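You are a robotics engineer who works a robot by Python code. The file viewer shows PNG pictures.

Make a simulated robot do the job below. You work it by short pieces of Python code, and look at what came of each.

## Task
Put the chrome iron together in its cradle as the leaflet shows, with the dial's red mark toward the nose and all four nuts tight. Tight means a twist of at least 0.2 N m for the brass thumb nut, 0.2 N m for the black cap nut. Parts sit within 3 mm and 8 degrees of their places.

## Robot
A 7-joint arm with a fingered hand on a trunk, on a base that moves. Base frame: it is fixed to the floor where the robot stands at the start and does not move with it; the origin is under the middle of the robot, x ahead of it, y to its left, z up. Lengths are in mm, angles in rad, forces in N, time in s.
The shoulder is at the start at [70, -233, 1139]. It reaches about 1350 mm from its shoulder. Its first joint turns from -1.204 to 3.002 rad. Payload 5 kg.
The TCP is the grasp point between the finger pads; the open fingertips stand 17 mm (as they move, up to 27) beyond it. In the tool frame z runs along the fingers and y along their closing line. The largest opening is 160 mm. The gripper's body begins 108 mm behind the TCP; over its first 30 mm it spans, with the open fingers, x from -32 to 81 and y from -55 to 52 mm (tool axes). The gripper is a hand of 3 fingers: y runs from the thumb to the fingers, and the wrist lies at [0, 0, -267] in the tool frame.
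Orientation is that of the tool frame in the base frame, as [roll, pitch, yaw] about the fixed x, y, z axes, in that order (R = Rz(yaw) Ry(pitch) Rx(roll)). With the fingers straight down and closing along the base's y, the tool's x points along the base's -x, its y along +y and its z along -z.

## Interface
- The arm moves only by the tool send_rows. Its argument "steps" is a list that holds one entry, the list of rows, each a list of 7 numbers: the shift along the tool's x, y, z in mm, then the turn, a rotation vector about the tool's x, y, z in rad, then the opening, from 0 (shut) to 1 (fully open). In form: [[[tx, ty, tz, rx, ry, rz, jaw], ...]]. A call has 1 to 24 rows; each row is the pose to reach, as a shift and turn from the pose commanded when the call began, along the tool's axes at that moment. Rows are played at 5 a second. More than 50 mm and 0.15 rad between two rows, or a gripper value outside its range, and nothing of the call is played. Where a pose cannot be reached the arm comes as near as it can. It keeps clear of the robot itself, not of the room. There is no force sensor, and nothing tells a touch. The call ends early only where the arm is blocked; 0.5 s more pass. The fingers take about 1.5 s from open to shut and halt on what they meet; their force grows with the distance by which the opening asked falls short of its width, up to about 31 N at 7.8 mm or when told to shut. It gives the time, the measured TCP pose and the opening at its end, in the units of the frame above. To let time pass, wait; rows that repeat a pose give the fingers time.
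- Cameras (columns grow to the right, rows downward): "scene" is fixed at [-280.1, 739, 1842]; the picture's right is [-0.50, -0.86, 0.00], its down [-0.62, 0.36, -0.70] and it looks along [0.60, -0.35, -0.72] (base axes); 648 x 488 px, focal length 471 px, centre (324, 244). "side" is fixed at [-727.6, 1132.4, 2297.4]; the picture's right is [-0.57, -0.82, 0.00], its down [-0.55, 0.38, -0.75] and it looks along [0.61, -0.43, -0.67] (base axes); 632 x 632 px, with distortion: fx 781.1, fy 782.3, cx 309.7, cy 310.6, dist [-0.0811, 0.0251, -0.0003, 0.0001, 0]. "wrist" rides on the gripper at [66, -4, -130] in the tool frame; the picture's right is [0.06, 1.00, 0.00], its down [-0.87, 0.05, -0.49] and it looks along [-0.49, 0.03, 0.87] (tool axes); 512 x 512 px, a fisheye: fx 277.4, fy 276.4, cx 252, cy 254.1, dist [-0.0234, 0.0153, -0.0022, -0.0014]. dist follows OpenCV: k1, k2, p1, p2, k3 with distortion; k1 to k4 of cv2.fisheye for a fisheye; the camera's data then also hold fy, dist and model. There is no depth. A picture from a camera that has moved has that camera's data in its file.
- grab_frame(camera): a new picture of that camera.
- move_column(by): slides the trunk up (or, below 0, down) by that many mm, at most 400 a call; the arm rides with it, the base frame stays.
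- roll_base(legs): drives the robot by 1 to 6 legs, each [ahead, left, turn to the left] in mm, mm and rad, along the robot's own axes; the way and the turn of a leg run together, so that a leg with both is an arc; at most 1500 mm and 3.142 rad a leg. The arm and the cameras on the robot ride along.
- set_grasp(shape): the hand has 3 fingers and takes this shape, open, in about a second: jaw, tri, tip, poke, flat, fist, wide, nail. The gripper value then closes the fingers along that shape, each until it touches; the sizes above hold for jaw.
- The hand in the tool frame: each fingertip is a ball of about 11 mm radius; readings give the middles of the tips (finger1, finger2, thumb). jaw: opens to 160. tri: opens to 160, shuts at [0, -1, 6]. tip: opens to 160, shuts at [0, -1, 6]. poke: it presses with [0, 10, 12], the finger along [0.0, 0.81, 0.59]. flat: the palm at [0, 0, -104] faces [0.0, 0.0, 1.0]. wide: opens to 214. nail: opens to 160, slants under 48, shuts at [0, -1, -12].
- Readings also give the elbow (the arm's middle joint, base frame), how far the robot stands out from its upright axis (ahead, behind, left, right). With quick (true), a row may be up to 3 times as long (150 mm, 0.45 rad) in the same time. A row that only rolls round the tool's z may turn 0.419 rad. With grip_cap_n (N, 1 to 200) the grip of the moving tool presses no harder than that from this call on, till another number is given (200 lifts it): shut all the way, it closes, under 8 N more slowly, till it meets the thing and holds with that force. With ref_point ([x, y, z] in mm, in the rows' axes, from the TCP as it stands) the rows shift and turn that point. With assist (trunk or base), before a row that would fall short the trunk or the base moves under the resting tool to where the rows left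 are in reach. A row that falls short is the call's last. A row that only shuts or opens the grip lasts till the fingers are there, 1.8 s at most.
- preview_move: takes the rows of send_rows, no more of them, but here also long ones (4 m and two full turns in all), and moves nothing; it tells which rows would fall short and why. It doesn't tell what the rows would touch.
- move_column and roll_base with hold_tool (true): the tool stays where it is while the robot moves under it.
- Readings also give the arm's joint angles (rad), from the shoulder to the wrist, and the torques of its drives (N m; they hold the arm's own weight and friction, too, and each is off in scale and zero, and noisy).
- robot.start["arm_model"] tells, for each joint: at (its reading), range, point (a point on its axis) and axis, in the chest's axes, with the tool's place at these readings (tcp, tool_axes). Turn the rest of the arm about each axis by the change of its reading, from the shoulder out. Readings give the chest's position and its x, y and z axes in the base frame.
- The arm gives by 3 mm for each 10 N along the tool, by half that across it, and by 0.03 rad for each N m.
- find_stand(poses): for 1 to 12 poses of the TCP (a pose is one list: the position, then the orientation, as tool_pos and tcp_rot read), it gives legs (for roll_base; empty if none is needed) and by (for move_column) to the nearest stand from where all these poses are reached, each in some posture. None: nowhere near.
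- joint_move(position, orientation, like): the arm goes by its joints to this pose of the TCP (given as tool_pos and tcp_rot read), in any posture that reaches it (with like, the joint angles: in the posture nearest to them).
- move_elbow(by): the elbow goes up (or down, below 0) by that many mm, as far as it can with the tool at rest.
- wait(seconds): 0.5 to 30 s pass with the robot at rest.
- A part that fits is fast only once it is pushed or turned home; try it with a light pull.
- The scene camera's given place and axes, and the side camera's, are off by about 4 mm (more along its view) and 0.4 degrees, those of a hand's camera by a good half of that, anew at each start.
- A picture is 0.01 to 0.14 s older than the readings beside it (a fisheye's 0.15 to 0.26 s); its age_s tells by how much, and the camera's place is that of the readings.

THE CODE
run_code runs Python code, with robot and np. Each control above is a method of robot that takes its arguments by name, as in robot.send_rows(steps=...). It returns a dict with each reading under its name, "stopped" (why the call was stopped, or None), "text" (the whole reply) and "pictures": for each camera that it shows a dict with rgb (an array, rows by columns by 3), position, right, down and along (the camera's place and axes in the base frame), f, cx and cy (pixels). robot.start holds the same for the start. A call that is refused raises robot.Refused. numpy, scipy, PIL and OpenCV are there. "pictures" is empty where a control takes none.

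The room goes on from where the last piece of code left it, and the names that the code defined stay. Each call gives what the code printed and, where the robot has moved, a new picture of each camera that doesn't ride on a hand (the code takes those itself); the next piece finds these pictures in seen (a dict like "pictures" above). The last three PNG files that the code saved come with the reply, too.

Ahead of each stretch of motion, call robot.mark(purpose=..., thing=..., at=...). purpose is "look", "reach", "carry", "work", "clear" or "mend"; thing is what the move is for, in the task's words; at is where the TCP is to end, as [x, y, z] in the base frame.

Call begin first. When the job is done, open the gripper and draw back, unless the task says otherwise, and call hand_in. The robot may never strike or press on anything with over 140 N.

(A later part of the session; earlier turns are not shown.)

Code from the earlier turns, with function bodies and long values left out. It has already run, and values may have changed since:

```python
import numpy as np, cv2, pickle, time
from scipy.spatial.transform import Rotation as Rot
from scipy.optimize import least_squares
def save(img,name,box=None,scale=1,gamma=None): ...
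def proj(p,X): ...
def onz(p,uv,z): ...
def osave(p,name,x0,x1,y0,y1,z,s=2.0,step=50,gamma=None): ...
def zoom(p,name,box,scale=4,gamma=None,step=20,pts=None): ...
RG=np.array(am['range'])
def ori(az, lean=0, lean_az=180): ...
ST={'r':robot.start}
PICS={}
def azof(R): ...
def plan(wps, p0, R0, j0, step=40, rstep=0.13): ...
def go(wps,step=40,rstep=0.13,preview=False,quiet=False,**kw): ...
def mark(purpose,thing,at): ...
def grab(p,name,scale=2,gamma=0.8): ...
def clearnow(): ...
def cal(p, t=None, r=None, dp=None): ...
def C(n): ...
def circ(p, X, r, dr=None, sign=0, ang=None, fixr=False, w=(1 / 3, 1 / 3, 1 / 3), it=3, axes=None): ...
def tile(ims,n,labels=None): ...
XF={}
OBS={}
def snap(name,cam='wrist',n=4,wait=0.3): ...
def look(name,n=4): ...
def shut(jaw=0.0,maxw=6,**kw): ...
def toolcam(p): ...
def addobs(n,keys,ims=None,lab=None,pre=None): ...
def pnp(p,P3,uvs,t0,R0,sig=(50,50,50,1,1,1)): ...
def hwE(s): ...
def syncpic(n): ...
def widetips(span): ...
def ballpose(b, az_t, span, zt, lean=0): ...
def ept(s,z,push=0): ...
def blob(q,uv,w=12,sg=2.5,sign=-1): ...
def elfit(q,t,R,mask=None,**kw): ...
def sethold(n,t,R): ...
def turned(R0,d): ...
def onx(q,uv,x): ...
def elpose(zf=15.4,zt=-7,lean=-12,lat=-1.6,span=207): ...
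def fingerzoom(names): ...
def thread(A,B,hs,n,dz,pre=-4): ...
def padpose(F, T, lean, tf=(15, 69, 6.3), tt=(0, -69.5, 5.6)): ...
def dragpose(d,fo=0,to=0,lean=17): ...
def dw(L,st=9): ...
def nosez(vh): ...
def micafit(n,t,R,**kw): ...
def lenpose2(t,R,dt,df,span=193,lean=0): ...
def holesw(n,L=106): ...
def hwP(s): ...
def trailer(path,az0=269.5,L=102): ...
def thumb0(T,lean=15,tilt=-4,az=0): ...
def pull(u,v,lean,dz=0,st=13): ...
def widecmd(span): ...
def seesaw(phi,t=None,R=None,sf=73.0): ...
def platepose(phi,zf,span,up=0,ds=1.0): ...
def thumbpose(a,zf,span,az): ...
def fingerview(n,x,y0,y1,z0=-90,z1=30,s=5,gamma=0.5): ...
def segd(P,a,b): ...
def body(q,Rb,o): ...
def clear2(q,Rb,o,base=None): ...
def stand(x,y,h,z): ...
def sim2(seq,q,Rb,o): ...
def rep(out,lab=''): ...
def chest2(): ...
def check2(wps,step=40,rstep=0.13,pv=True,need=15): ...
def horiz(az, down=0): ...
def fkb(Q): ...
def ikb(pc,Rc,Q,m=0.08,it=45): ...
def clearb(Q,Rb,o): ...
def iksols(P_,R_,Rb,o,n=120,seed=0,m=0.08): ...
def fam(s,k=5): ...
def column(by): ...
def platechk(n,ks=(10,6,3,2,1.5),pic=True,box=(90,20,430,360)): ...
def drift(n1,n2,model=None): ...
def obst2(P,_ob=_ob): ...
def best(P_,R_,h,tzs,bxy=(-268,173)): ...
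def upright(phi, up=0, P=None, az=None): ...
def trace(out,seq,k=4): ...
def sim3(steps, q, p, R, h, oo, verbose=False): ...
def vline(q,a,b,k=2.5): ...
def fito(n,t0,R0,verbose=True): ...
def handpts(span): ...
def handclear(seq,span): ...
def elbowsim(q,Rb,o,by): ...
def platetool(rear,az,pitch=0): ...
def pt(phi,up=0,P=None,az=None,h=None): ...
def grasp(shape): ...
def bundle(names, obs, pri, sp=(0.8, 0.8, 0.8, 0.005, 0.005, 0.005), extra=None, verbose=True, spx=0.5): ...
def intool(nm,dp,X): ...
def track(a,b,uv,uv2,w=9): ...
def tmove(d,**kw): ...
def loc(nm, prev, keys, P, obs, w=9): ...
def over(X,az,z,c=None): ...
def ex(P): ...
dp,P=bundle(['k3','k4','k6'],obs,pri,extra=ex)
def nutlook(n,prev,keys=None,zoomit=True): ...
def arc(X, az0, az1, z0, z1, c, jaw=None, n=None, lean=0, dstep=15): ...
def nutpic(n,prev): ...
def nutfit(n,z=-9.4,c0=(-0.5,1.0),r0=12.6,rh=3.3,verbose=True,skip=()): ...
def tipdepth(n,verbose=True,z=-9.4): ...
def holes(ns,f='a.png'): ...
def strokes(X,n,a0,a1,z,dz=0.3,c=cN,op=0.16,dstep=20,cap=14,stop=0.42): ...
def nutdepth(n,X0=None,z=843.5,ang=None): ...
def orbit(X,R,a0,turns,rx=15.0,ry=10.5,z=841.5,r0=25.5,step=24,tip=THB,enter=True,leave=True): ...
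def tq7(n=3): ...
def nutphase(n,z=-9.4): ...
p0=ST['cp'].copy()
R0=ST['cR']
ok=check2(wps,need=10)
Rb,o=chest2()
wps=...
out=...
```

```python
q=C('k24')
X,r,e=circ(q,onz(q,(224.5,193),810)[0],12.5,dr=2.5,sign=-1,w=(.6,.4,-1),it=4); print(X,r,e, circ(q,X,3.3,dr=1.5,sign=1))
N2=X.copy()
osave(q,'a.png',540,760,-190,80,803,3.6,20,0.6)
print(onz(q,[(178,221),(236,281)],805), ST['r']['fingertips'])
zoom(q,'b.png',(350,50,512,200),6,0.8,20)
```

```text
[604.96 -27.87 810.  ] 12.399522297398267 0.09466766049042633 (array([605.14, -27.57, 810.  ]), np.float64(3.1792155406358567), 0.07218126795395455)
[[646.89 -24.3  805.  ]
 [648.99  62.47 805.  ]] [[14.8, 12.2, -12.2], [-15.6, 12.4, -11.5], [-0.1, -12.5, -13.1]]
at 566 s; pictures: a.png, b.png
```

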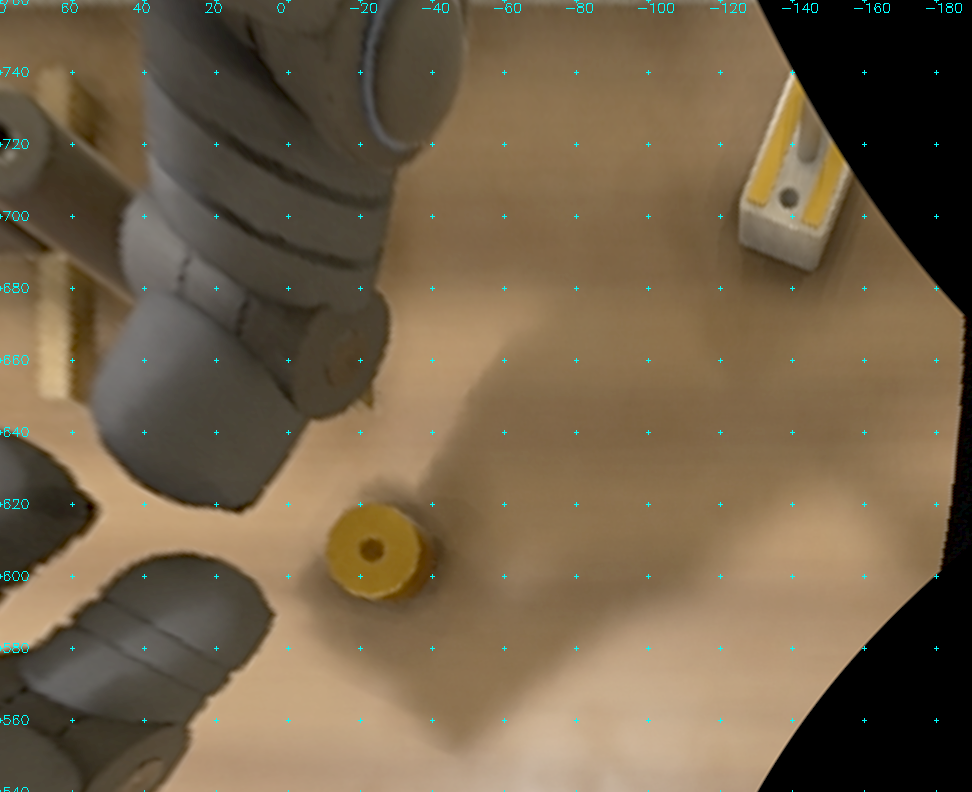

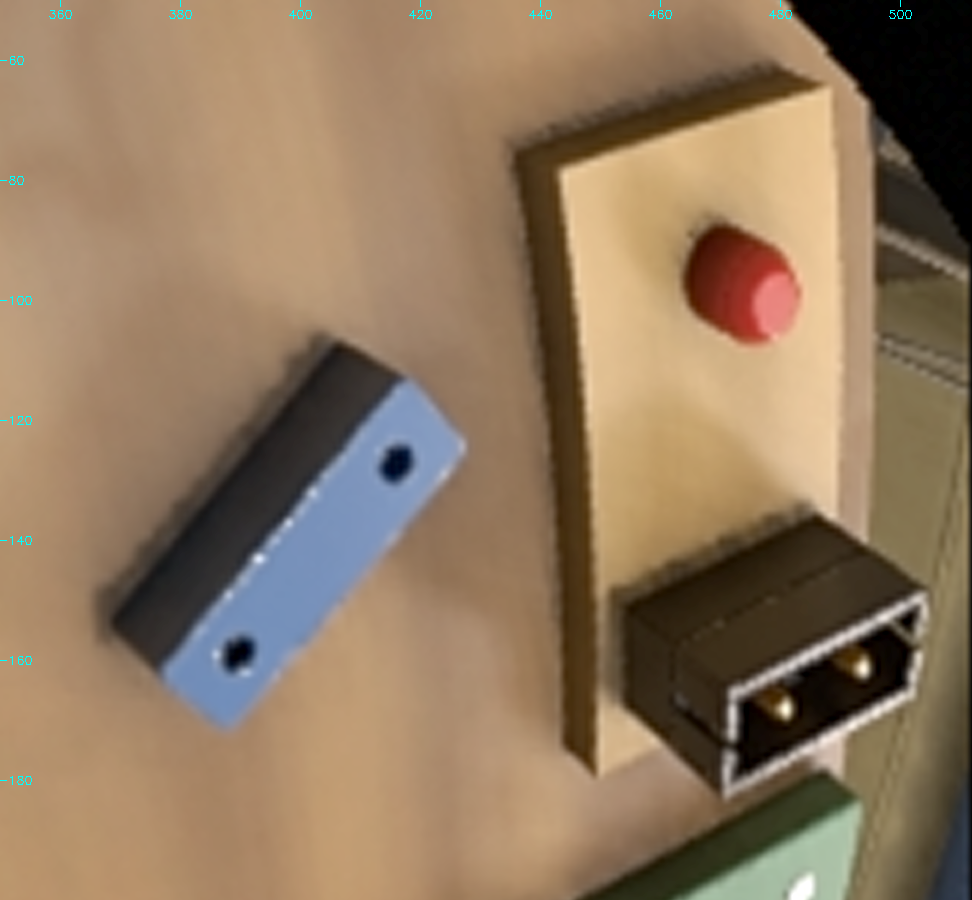

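```python
syncpic('k24'); VM=np.array([7.5,-0.2,-12.5])
def push(v,az,lean,z,u=605):
    R=ori(az,lean,268); p=np.array([u,v,0])-R@VM; p[2]=z; return p,R
a=push(-1,237,22,826); b=push(-2,237,22,806.3); c=push(-50,240,13.5,804.2,604.5); d=push(-97,243,5,802.2,604); e=push(-94,250,3,806,604)
wps=[(a[0],a[1],0.0),(b[0],b[1],0.0,10),(c[0],c[1],0.0,12),(d[0],d[1],0.0,12),(e[0],e[1],0.24)]
print([w[0].round(1) for w in wps])
if check2(wps,need=13):
    go(wps[:2],quiet=True,grip_cap_n=5); mark('work','second brass thumb nut',d[0]); go(wps[2:]); q=cal(look('k25')); grab(q,'a.png',2,0.7); clearnow()
```

```text
[array([609.1,   9.6, 826. ]), array([609.1,   8.6, 806.3]), array([608.2, -40.7, 804.2]), array([607.3, -89.2, 802.2]), array([606.4, -86.2, 806. ])]
sim q [ 0.42  2.13 -1.63  1.84 -0.34  0.28 -0.18] elb [ 383. -157. 1534.] err 0.0 {'table': 75, 'shelf': 8, 'parts': 65, 'leaflet': 43} margin 0.37 j2
   NOT CLEAR
at 566 s; pictures: none, as the robot has not moved
```

```python
a=push(-1,237,23,826); b=push(-2,237,23,806.5); c=push(-52,240,15,804.6,604.5); d=push(-102,243,6.5,802.5,604); e=push(-99,250,6,806,604)
wps=[(a[0],a[1],0.0),(b[0],b[1],0.0,10),(c[0],c[1],0.0,12),(d[0],d[1],0.0,12),(e[0],e[1],0.24)]
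if check2(wps,need=13):
    go(wps[:2],quiet=True,grip_cap_n=5); mark('work','second brass thumb nut',d[0]); go(wps[2:]); q=cal(look('k25')); grab(q,'a.png',2,0.7); clearnow()
```

```text
sim q [ 0.45  2.14 -1.68  1.82 -0.28  0.32 -0.2 ] elb [ 377. -166. 1532.] err 0.0 {'table': 74, 'shelf': 18, 'parts': 66, 'leaflet': 58} margin 0.37 j2
15 rows: every row is in reach
t 570.7 p [605.44 -90.25 806.8 ] az 249.88 z [-0.001, 0.103, -0.995] open 41.8 stop None
   q [0.45, 2.136, -1.679, 1.822, -0.281, 0.321, -0.199] elb [ 372. -160. 1540.] chest z 1297.8 tq [-4.56, 45.75, 6.57, -6.31, 0.24, 0.15, 0.22]
   meas-cmd [-0.98  0.37  0.8 ] [-0.06  0.27 -0.01]
   clearance {'wrist': 48, 'j5': 26, 'fore': 22, 'hand': 58, 'rack': 527} wrist [ 604. -118. 1072.] j5 [ 579. -112. 1162.]
at 571 s; pictures: scene, side, a.png
```

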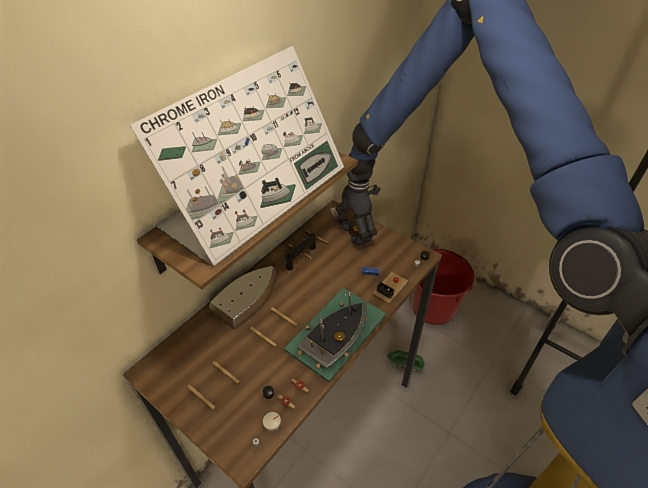

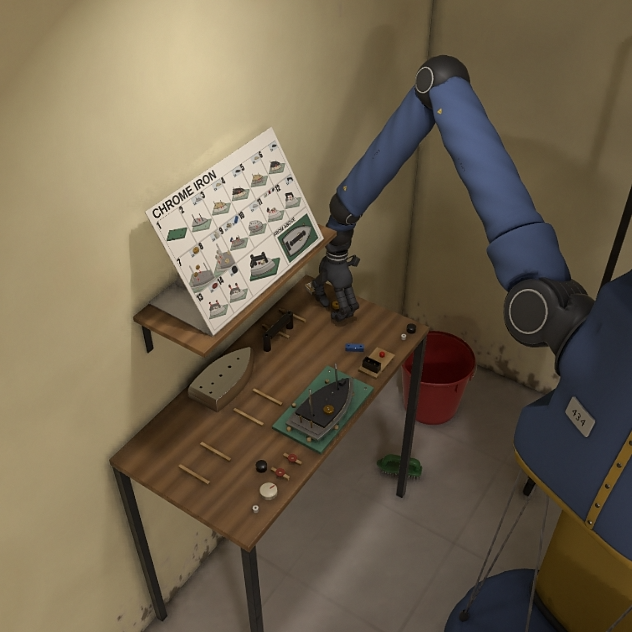

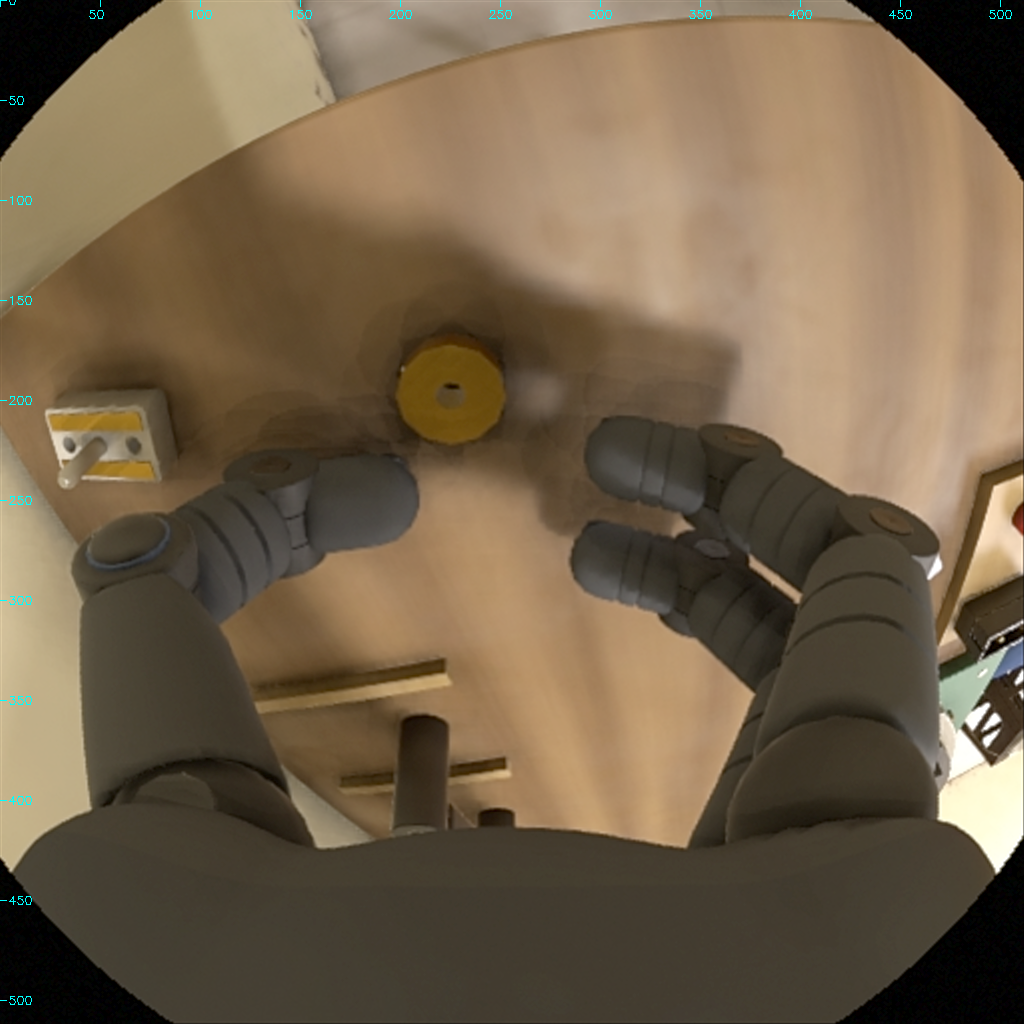

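```python
q=C('k25'); X,r,e=circ(q,onz(q,(225.5,197),810)[0],12.5,dr=2.5,sign=-1,w=(.6,.4,-1),it=4); print(X,r,e)
syncpic('k25'); N2=X.copy()
p,R=over(N2,275,800.6,np.array([-0.4,1.2,0])); pm,Rm=over(N2+[-2,10,0],264,804.5)
wps=[(pm,ori(264,2.5,268),0.24),(p+[0,0,2],R,0.24),(p,R,0.235)]
mark('reach','second brass thumb nut',p)
if check2(wps,need=13):
    go(wps,step=15); shut(0.0,grip_cap_n=5); look('k26'); nutphase('k26')
    mark('carry','second brass thumb nut',[455.6,252,836]); go([tmove([0,0,-8]),tmove([0,0,-16])]); look('k27'); print(ST['r']['fingertips']); nutphase('k27')
    save(tile([zoom(C(k),None,(212,212,292,292),8,0.6,10) for k in('k26','k27')],2),'a.png')
```

```text
[ 608.28 -120.51  810.  ] 12.559988347080974 0.09764238253564184
sim q [ 0.31  2.12 -1.63  1.81 -0.27  0.29 -0.61] elb [ 397. -131. 1538.] err 0.0 {'shelf': 21, 'leaflet': 59} margin 0.43 j2
5 rows: every row is in reach
t 572.4 p [ 611.54 -119.86  801.  ] az 275.20 z [-0.001, -0.003, -1.0] open 37.5 stop None
   q [0.305, 2.117, -1.63, 1.808, -0.265, 0.281, -0.609] elb [ 391. -124. 1546.] chest z 1297.8 tq [-2.4, 50.0, 5.43, -7.17, -0.12, -0.18, 0.15]
   meas-cmd [2.03 0.94 0.4 ] [-0.18  0.08  0.2 ]
   shut [12.3, 11.8, 11.8] [[15.3, 15.3, -11.2], [-15.0, 15.4, -12.8], [0.1, -21.2, -12.4]] tq [-3.28, 49.92, 4.99, -6.9, -0.09, -0.07, 0.09]
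k26 az 275.1 centre [0.28 1.49] apothem 12.18 vertex in tool 22.8 world 12.4 res 0.09 93
t 576.5 p [ 610.9  -120.15  818.  ] az 275.14 z [0.003, -0.001, -1.0] open 11.8 stop None
   q [0.3, 2.143, -1.616, 1.82, -0.276, 0.297, -0.607] elb [ 384. -126. 1560.] chest z 1297.8 tq [-3.68, 48.95, 5.22, -7.79, -0.04, -0.01, 0.21]
   meas-cmd [1.38 0.66 1.4 ] [-0.04 -0.15  0.14]
[[15.3, 15.3, -11.2], [-15.0, 15.4, -12.8], [0.1, -21.2, -12.4]]
k27 az 275.1 centre [0.26 1.48] apothem 12.09 vertex in tool 23.2 world 11.9 res 0.06 85
at 577 s; pictures: scene, side, a.png
```

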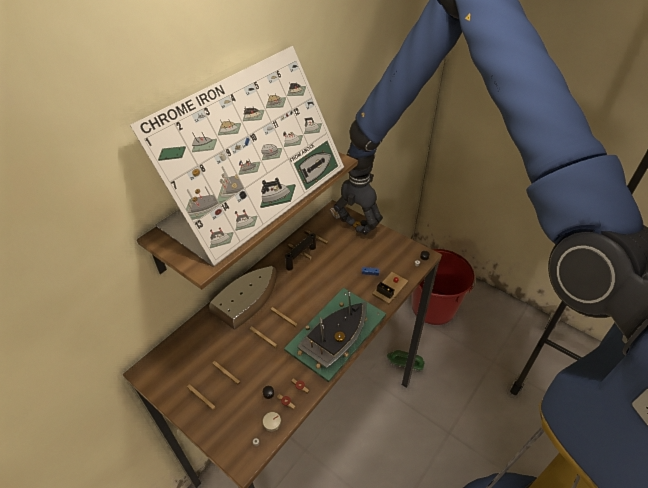

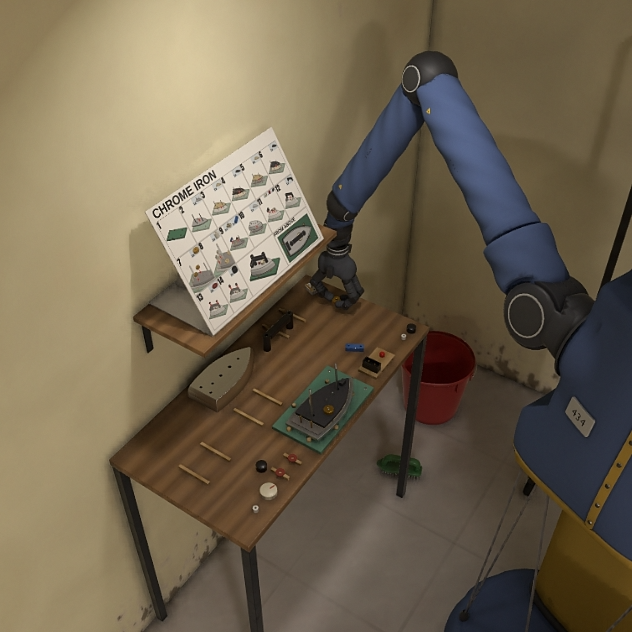

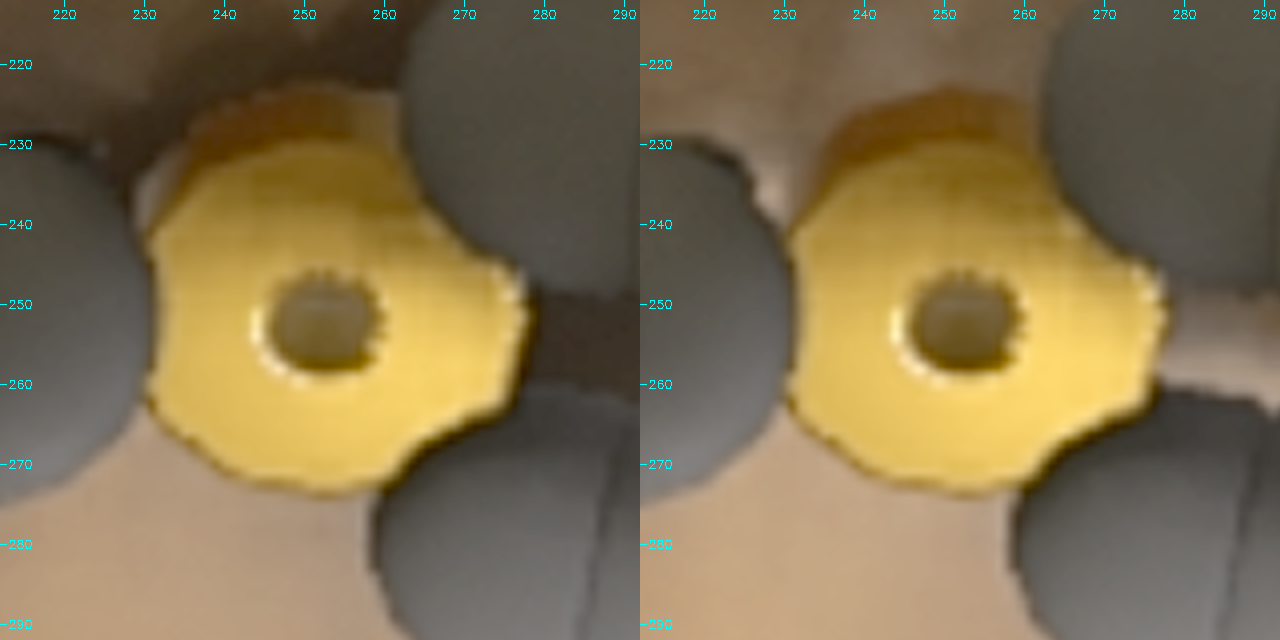

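```python
NUT=np.array([-0.4,1.5,0]); SA=np.array([456.3,252.0,843.2]); pa,Ra=over(SA,308,884)
wps=[([560,-122,850],ori(278),None),([500,-105,900],ori(284),None),([475,-30,935],ori(292),None),([460,170,940],ori(303),None),([pa[0]+1,pa[1]-12,938],Ra,None),(pa+[0,0,35],Ra,None),(pa,Ra,None,18)]
if check2(wps,need=10):
    go(wps,step=36); q=cal(look('k28')); grab(q,'a.png',2,0.7); nutphase('k28')
```

```text
sim q [-0.14  2.22 -0.69  2.28 -0.55  0.05 -0.53] elb [ 425.   25. 1604.] err 0.0 {'shelf': 30, 'studs': 66, 'leaflet': 53} margin 0.14 j2
18 rows: every row is in reach
t 581.4 p [455.96 253.04 884.5 ] az 308.38 z [0.004, 0.003, -1.0] open 12.1 stop None
   q [-0.12, 2.203, -0.7, 2.29, -0.564, 0.03, -0.541] elb [ 420.   22. 1607.] chest z 1298.5 tq [16.11, 40.24, 8.25, -2.57, -0.06, -0.18, 0.14]
   meas-cmd [-1.77  0.43  0.5 ] [ 0.16 -0.21  0.38]
k28 az 308.4 centre [0.05 0.5 ] apothem 12.32 vertex in tool 22.2 world 16.1 res 0.17 93
at 582 s; pictures: scene, side, a.png
```

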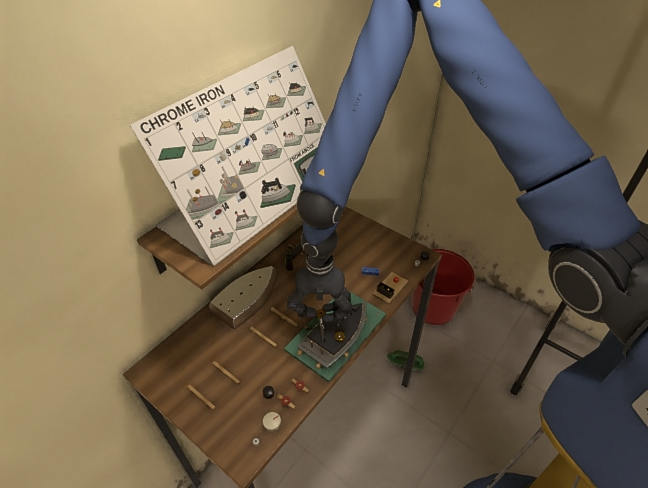

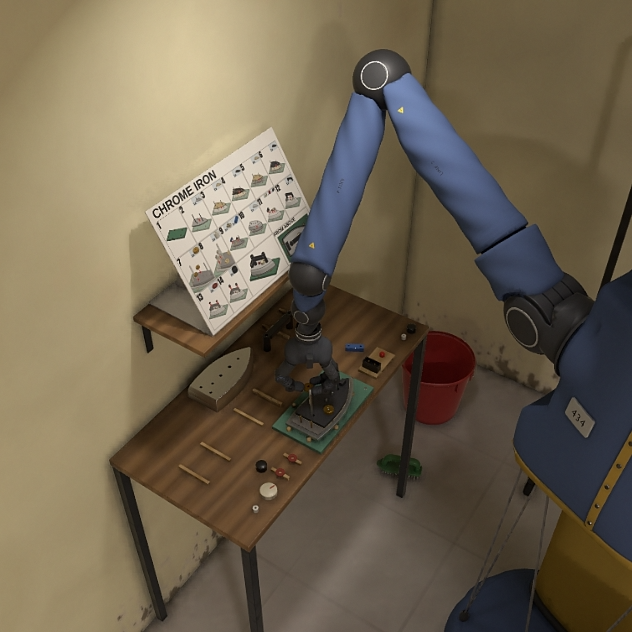

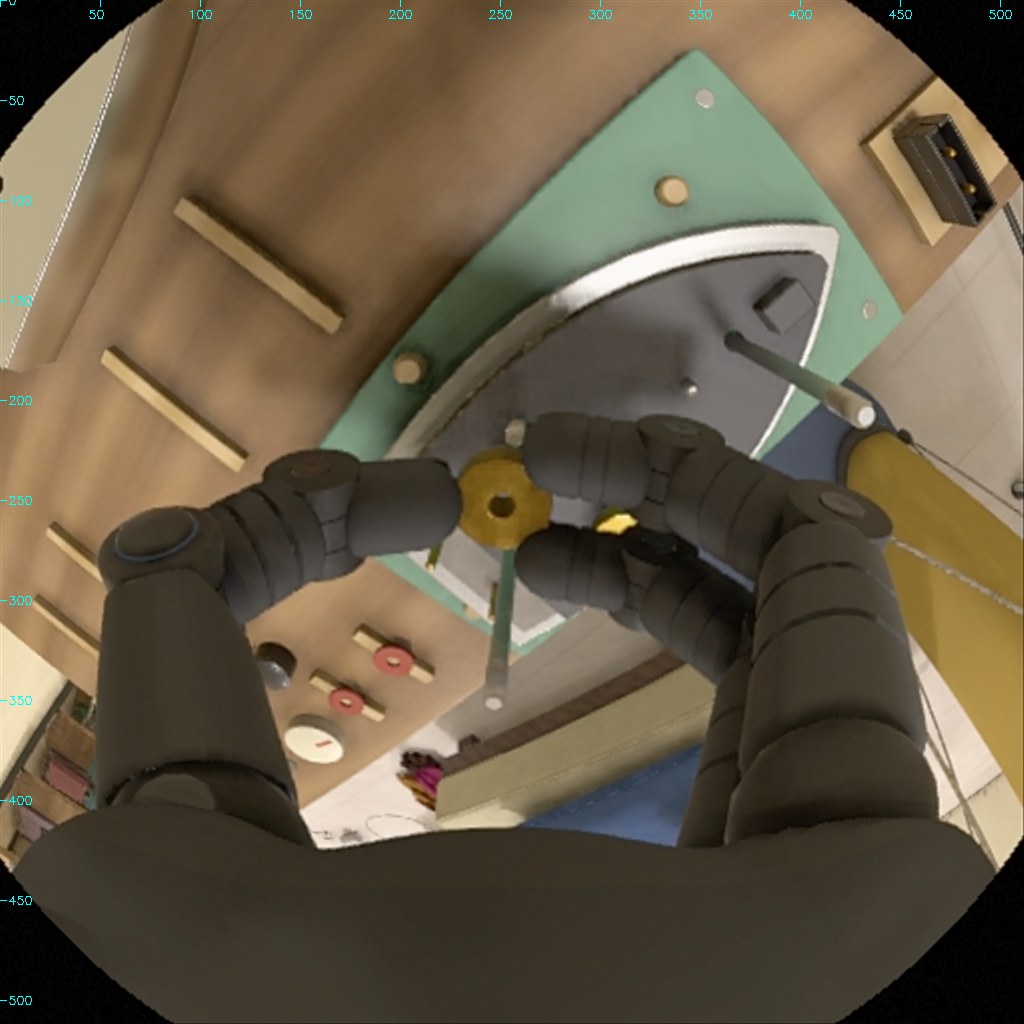

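```python
def crops(n,pts,f='a.png',h=10,s=16,cols=3,gamma=0.7):
    q=C(n); save(tile([zoom(q,None,(int(cx)-h,int(cy)-h,int(cx)+h,int(cy)+h),s,gamma,5) for cx,cy in pts],cols),f)
keys=['A','pin2','front','rear','post','postN']; g=proj(C('k28'),[P[k] for k in keys]); print(dict(zip(keys,g.round(1).tolist())))
crops('k28',g)
print(circ(toolcam(PICS['k28']),[0,1,-9.4],3.3,dr=1.5,sign=1),circ(toolcam(PICS['k27']),[0,1,-9.4],3.3,dr=1.5,sign=1),ST['r']['fingertips'])
```

```text
{'A': [251.9, 215.2], 'pin2': [334.4, 184.3], 'front': [426.2, 200.7], 'rear': [254.5, 348.0], 'post': [214.4, 280.7], 'postN': [246.5, 302.7]}
(array([-0.25,  0.63, -9.4 ]), np.float64(3.3161183716695386), 0.086662166589803) (array([ 0.12,  1.5 , -9.4 ]), np.float64(3.6810258981240667), 0.0662748013454953) [[15.2, 13.9, -12.4], [-15.0, 15.4, -12.8], [0.1, -21.2, -12.4]]
at 582 s; pictures: a.png
```

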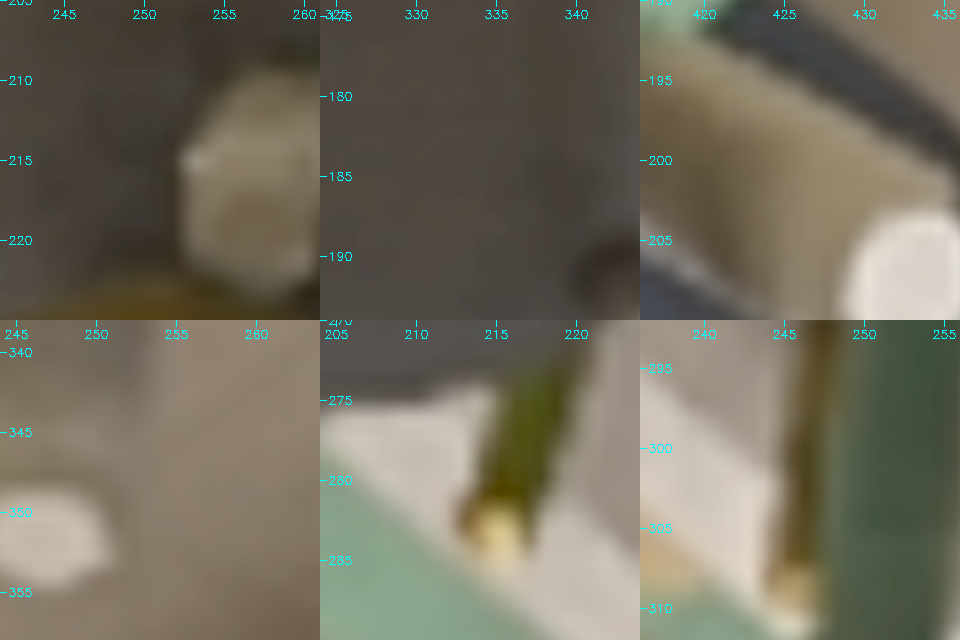

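```python
crops('k28',[(257,217),(344,193),(432,207),(247,351),(215,283),(246,308)],'a.png')
s=snap('s28','scene',wait=0); d=snap('d28','side',wait=0)
save(tile([zoom(s,None,(280,280,390,390),6,0.7),zoom(d,None,(268,355,378,465),6,0.7)],2),'b.png')
zoom(C('k24'),'c.png',(420,190,512,370),6,0.8,pts=proj(C('k24'),[P['front'],P['rear'],P['pin1'],P['pin2'],P['A'],P['B'],XF['scrN'],XF['pegNN'],XF['pegNF']]))
```

```text
at 582 s; pictures: a.png, b.png, c.png
```

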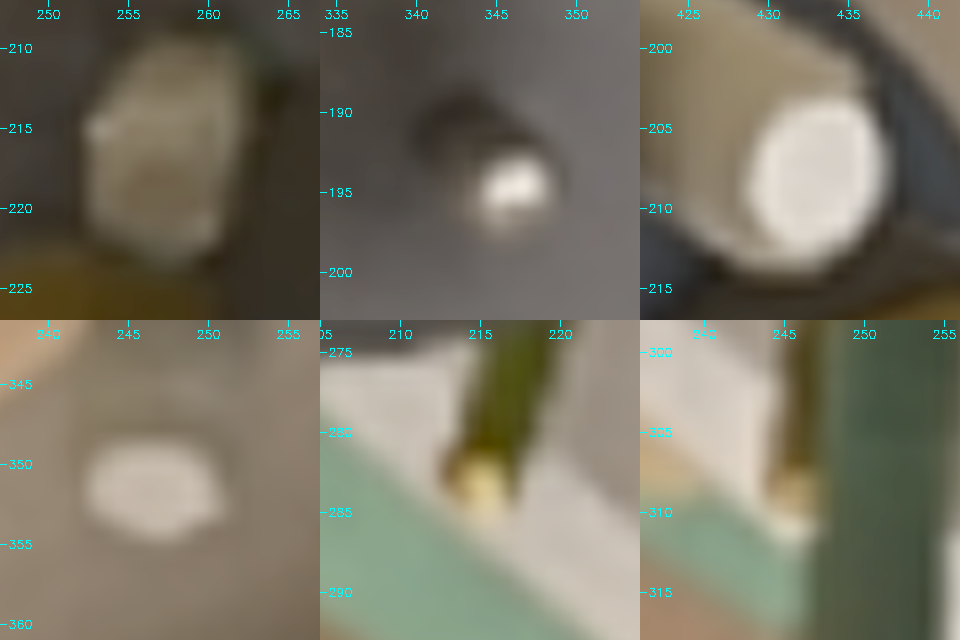

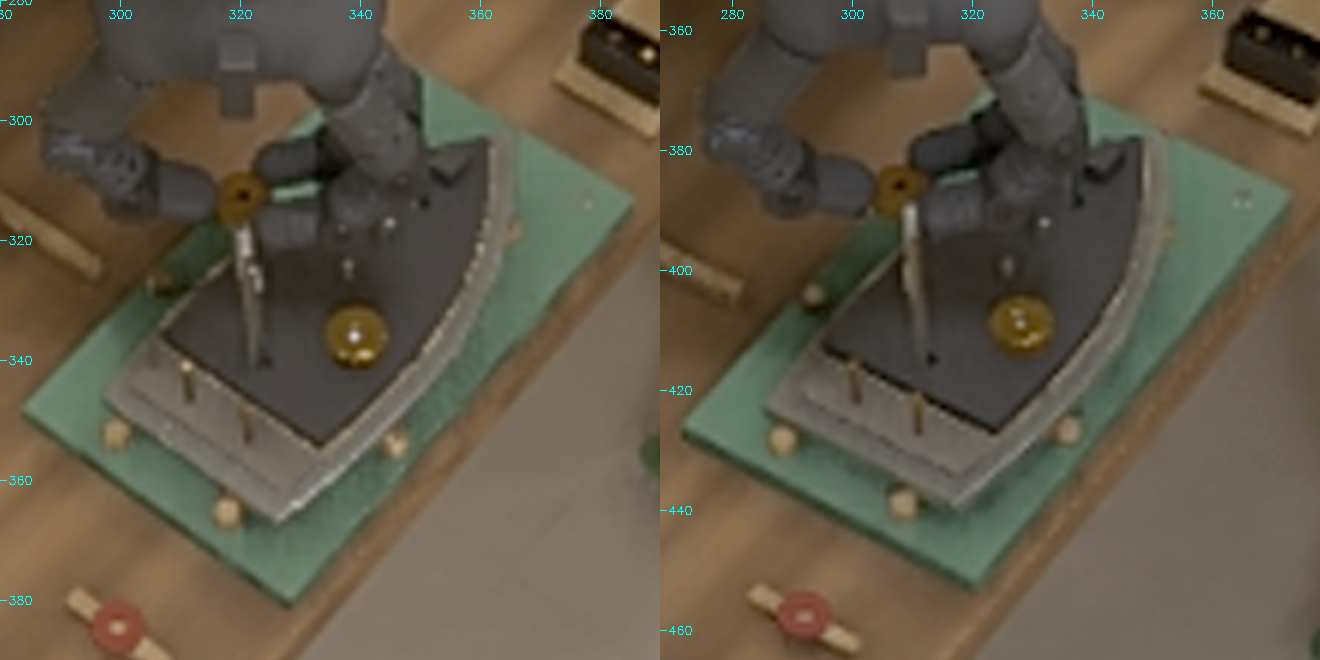

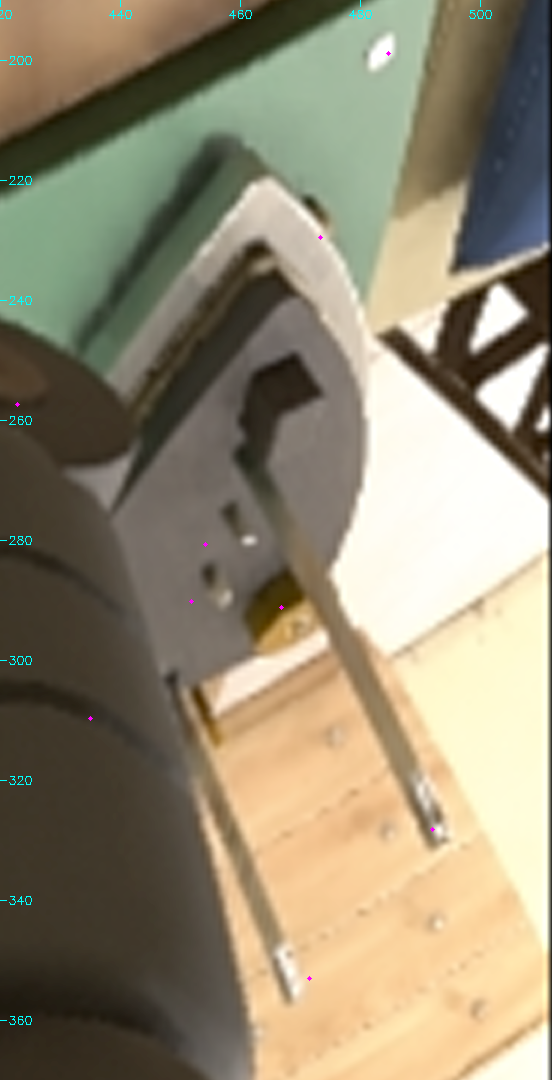

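```python
ims=[];lab=[]; addobs('k28',['scrN','scrF','pegNF','pegSF'],ims,lab); save(tile(ims,4,lab),'a.png',scale=2)
o28={(k,'k28'):OBS[k,'k28'] for k in['scrN','scrF','pegNF','pegSF']}
d28,_=bundle(['k28'],o28,{k:(XF[k],(.5,.5,.5)) for k in['scrN','scrF','pegNF','pegSF']})
q=cal(PICS['k28'],dp=d28['k28']); O0=np.array([427.5,240,810.])
keys=['A','pin2','front','rear','post','postN']; uv=[(257.0,219.0),(346.1,194.3),(433.1,207.9),(246.6,351.5),(215.1,283.3),(245.8,308.6)]
t,Rr=pnp(q,[P[k]-O0 for k in keys],uv,O0,np.eye(3),sig=(20,20,3,.3,.3,.3)); print(t-O0,Rot.from_matrix(Rr).as_euler('xyz',degrees=True)); print((proj(q,[t+Rr@(P[k]-O0) for k in keys])-uv).round(1))
for k,X in dict(nose=[429,112,810],rearN=[372,330,810],rearF=[483,331,810],pNN=[394,154,810],pSN=[370,267,810],pSF=[485,267,810],A=P['A'],B=P['B'],front=P['front'],frontmid=[428.5,175.5,860]).items(): print(k,(t+Rr@(np.array(X)-O0)-X).round(1))
print({k:intool('k28',d28,t+Rr@(P[k]-O0)).round(1).tolist() for k in['front','rear','A','B','pin1','pin2']})
```

```text
k28 dp [-0.85  0.6  -0.36] [ 0.12  0.14 -0.02]
{'scrN/k28': [0.1, -0.1], 'scrF/k28': [0.1, 0.0], 'pegNF/k28': [-0.3, 0.4], 'pegSF/k28': [0.2, -0.0]}
[-8.87  0.52  5.48] [-0.59  5.67 -3.26]
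[[ 1.3 -0. ]
 [-2.2 -0.1]
 [ 0.7  0.2]
 [-0.5 -0.3]
 [ 0.3 -0.2]
 [ 0.3  0.4]]
nose [-16.    0.6   6.6]
rearN [-3.5  3.5 10. ]
rearF [-4.2 -2.8 -0.9]
pNN [-13.5   2.6   9.7]
pSN [-7.   3.7 10.9]
pSF [-7.7 -2.8 -0.5]
A [-5.1 -0.9  2.4]
B [-4.8  2.2  8. ]
front [-1.6  1.1  5.5]
frontmid [-7.5  0.8  5.8]
{'front': [42.6, 70.0, -42.0], 'rear': [-37.9, 0.6, -40.5], 'A': [-1.1, 5.5, 38.2], 'B': [-37.6, 47.7, 32.7], 'pin1': [0.8, 43.2, 39.1], 'pin2': [20.7, 60.4, 38.7]}
at 582 s; pictures: a.png
```

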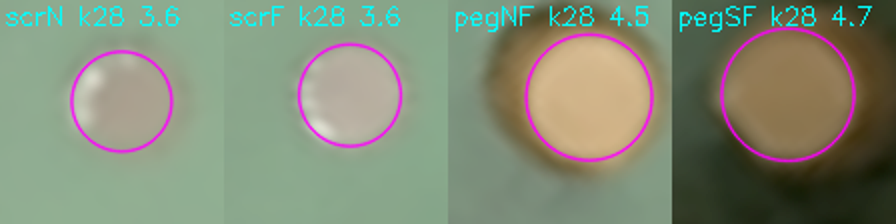

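```python
crops('k24',[(492,327),(468,353),(469,294),(461,279),(457,288),(483,198)],'a.png',gamma=1.0)
zoom(C('k28'),'b.png',(170,90,450,340),4,0.7,20)
```

```text
at 582 s; pictures: a.png, b.png
```

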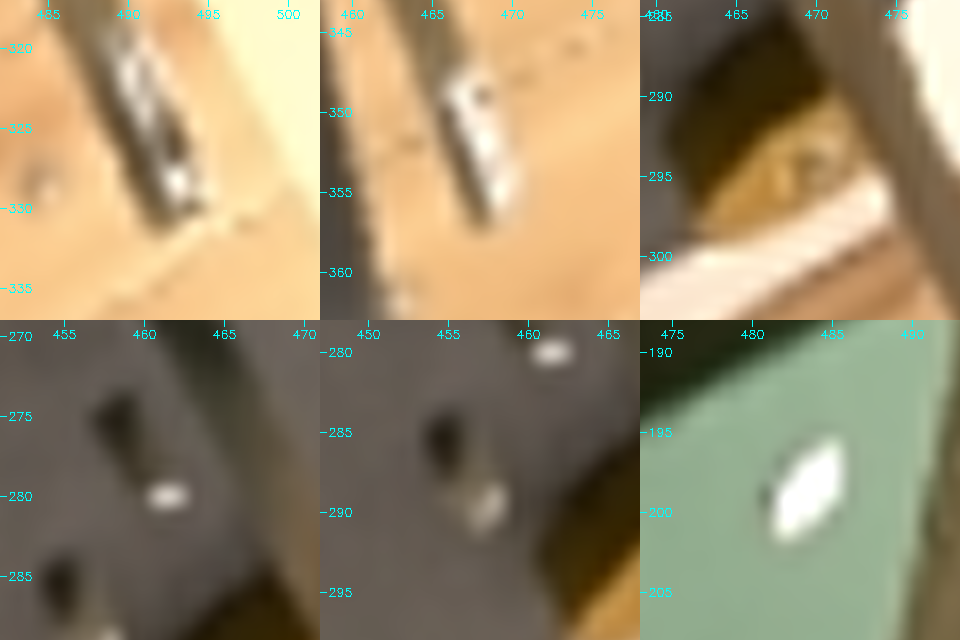

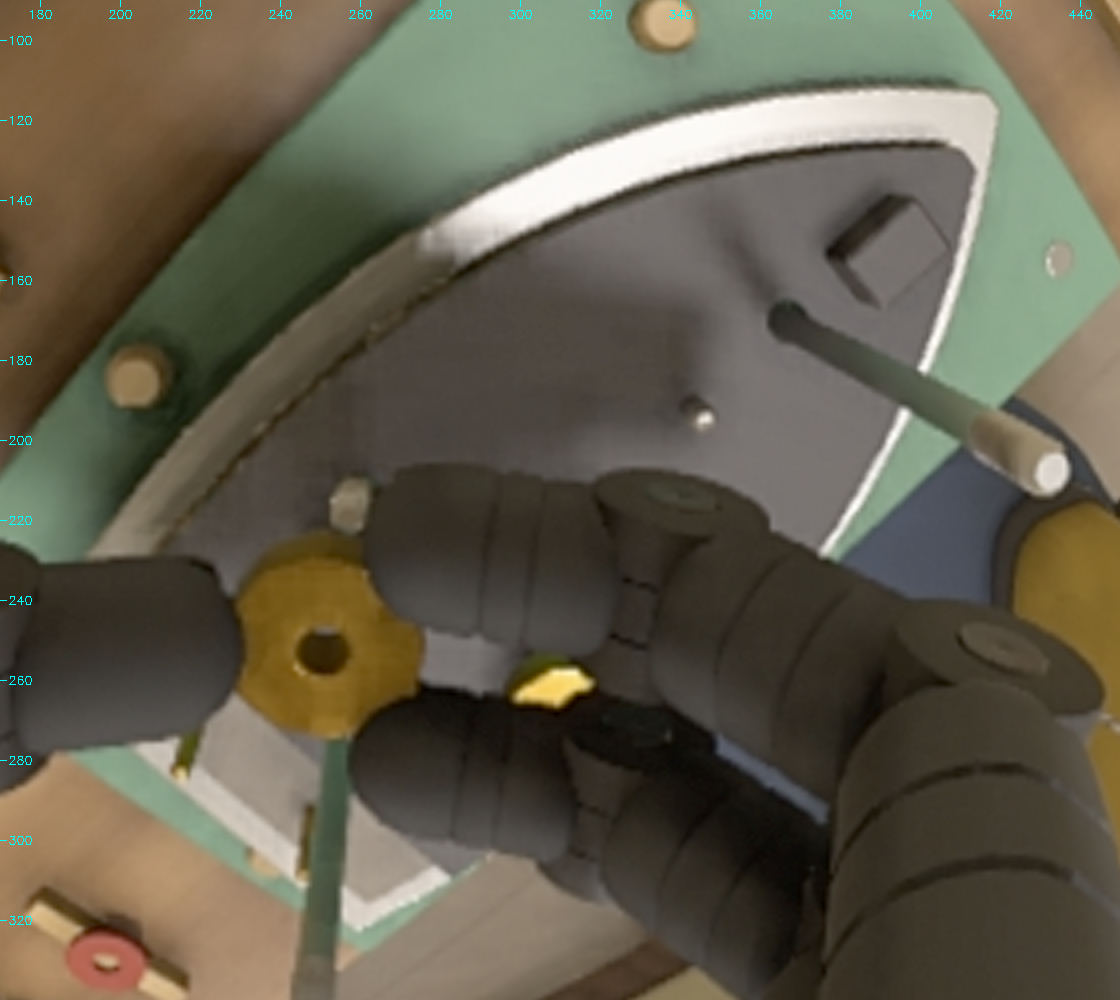

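```python
def ironfit(ob,fixed,names,t0=np.zeros(3),r0=np.zeros(3),sig=(20,20,10,.3,.3,.3),sg={'pin1':2.,'pin2':2.,'post':1.,'postN':1.},sp=(0.8,0.8,0.8,.005,.005,.005)):
    def un(x): return x[:3],Rot.from_rotvec(x[3:6]).as_matrix(),{nm:x[6+6*i:12+6*i] for i,nm in enumerate(names)}
    def f(x):
        t,Rr,dp=un(x); cs={nm:cal(PICS[nm],dp=dp[nm]) for nm in names}
        r=[(proj(cs[nm],O0+t+Rr@(P[k]-O0))[0]-uv)/sg.get(k,0.5) for (k,nm),uv in ob.items()]+[(proj(cs[nm],XF[k])[0]-uv)/0.6 for (k,nm),uv in fixed.items()]
        return np.concatenate(r+[dp[nm]/np.array(sp) for nm in names]+[(x[:6]-np.r_[t0,r0])/np.array(sig)])
    s=least_squares(f,np.r_[t0,r0,np.zeros(6*len(names))],x_scale=np.tile([1,1,1,.01,.01,.01],1+len(names)),loss='soft_l1',f_scale=1.5); t,Rr,dp=un(s.x)
    print('iron shift',t,'rot',Rot.from_matrix(Rr).as_euler('xyz',degrees=True)); print({'%s/%s'%kk:(s.fun[2*i:2*i+2]*sg.get(kk[0],.5)).round(1).tolist() for i,kk in enumerate(ob)})
    for nm in names: print(nm,'dp',dp[nm][:3],np.degrees(dp[nm][3:]))
    return t,Rr,dp
ob={(k,'k28'):np.array(u_) for k,u_ in zip(keys,uv)}
ob.update({('front','k24'):(493.2,330.6),('rear','k24'):(468.7,356.9),('B','k24'):(469.6,294.6),('pin2','k24'):(461.5,280),('pin1','k24'):(457.3,290)})
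fx=dict(o28); fx['scrN','k24']=(483.5,198.7)
tI,RI,dI=ironfit(ob,fx,['k24','k28'])
W=lambda X:O0+tI+RI@(np.array(X,float)-O0)
for k,X in dict(nose=[429,112,810],rearN=[372,330,810],rearF=[483,331,810],pNN=[394,154,810],pSN=[370,267,810],pSF=[485,267,810],A=P['A'],B=P['B'],front=P['front']).items(): print(k,(W(X)-X).round(1))
print(intool('k28',dI,W(P['A'])),onz(cal(PICS['k28'],dp=dI['k28']),(257,219),W(P['A'])[2]),W(P['A']))
```

```text
iron shift [-8.16  1.26  4.77] rot [-0.18  5.24 -3.25]
{'A/k28': [0.3, 0.0], 'pin2/k28': [-3.5, -0.4], 'front/k28': [-0.0, -0.0], 'rear/k28': [0.0, -0.1], 'post/k28': [-0.6, 0.1], 'postN/k28': [-0.5, 0.4], 'front/k24': [0.2, 0.2], 'rear/k24': [0.1, -0.1], 'B/k24': [0.2, -0.2], 'pin2/k24': [-2.1, 0.9], 'pin1/k24': [-1.6, 0.8]}
k24 dp [-0.21  0.06  0.46] [0.19 0.09 0.23]
k28 dp [-0.74  0.59 -0.68] [ 0.13  0.25 -0.04]
nose [-15.4   1.4   5. ]
rearN [-2.8  4.2  9.6]
rearF [-3.4 -2.  -0.6]
pNN [-12.8   3.3   8.1]
pSN [-6.3  4.5  9.9]
pSF [-7.  -2.  -0.6]
A [-4.6 -0.4  2. ]
B [-4.3  2.7  7.2]
front [-1.7  1.1  4.4]
[-1.18  4.89 38.32] [[451.08 251.8  845.19]] [450.94 251.7  845.19]
at 582 s; pictures: none, as the robot has not moved
```

```python
NUT=np.array([-0.4,0.65,0]); Rt=RI@ori(309)
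# command in the frame of the fitted picture
ST['cp']=PICS['k28']['tp']+dI['k28'][:3]; ST['cR']=Rot.from_rotvec(dI['k28'][3:]).as_matrix()@PICS['k28']['tR']
def onA(h): return W(P['A'])+RI[:,2]*h-Rt@NUT
wps=[(onA(22),Rt,None,20),(onA(5.5),Rt,None,9)]
if check2(wps,need=10):
    go(wps); q=cal(look('k29')); grab(q,'b.png',2,0.7)
    g=proj(q,[W(P[k]) for k in ['pin2','front','rear','post','postN','B']]); print(g.round(1)); crops('k29',np.clip(g,10,500)); print(circ(toolcam(PICS['k29']),[0,1,-9.4],3.3,dr=1.5,sign=1))
```

```text
sim q [-0.16  2.13 -0.7   2.22 -0.56  0.12 -0.54] elb [ 447.   17. 1566.] err 0.0 {'shelf': 35, 'studs': 39, 'leaflet': 38} margin 0.26 j4
3 rows: every row is in reach
t 582.9 p [453.91 251.9  849.9 ] az 305.68 z [-0.088, -0.008, -0.996] open 12.1 stop None
   q [-0.162, 2.131, -0.684, 2.222, -0.578, 0.103, -0.534] elb [ 442.   20. 1570.] chest z 1298.5 tq [16.39, 41.05, 9.03, -1.99, 0.06, 0.05, 0.12]
   meas-cmd [ 1.71  0.15 -0.7 ] [-0.56 -0.23  0.04]
[[352.7 205.7]
 [482.3 245.1]
 [257.  411.7]
 [208.6 315.2]
 [245.6 338.3]
 [319.7 295.8]]
(array([-0.22,  0.59, -9.4 ]), np.float64(3.299818027262639), 0.05597749894701288)
at 583 s; pictures: scene, side, b.png, a.png
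```

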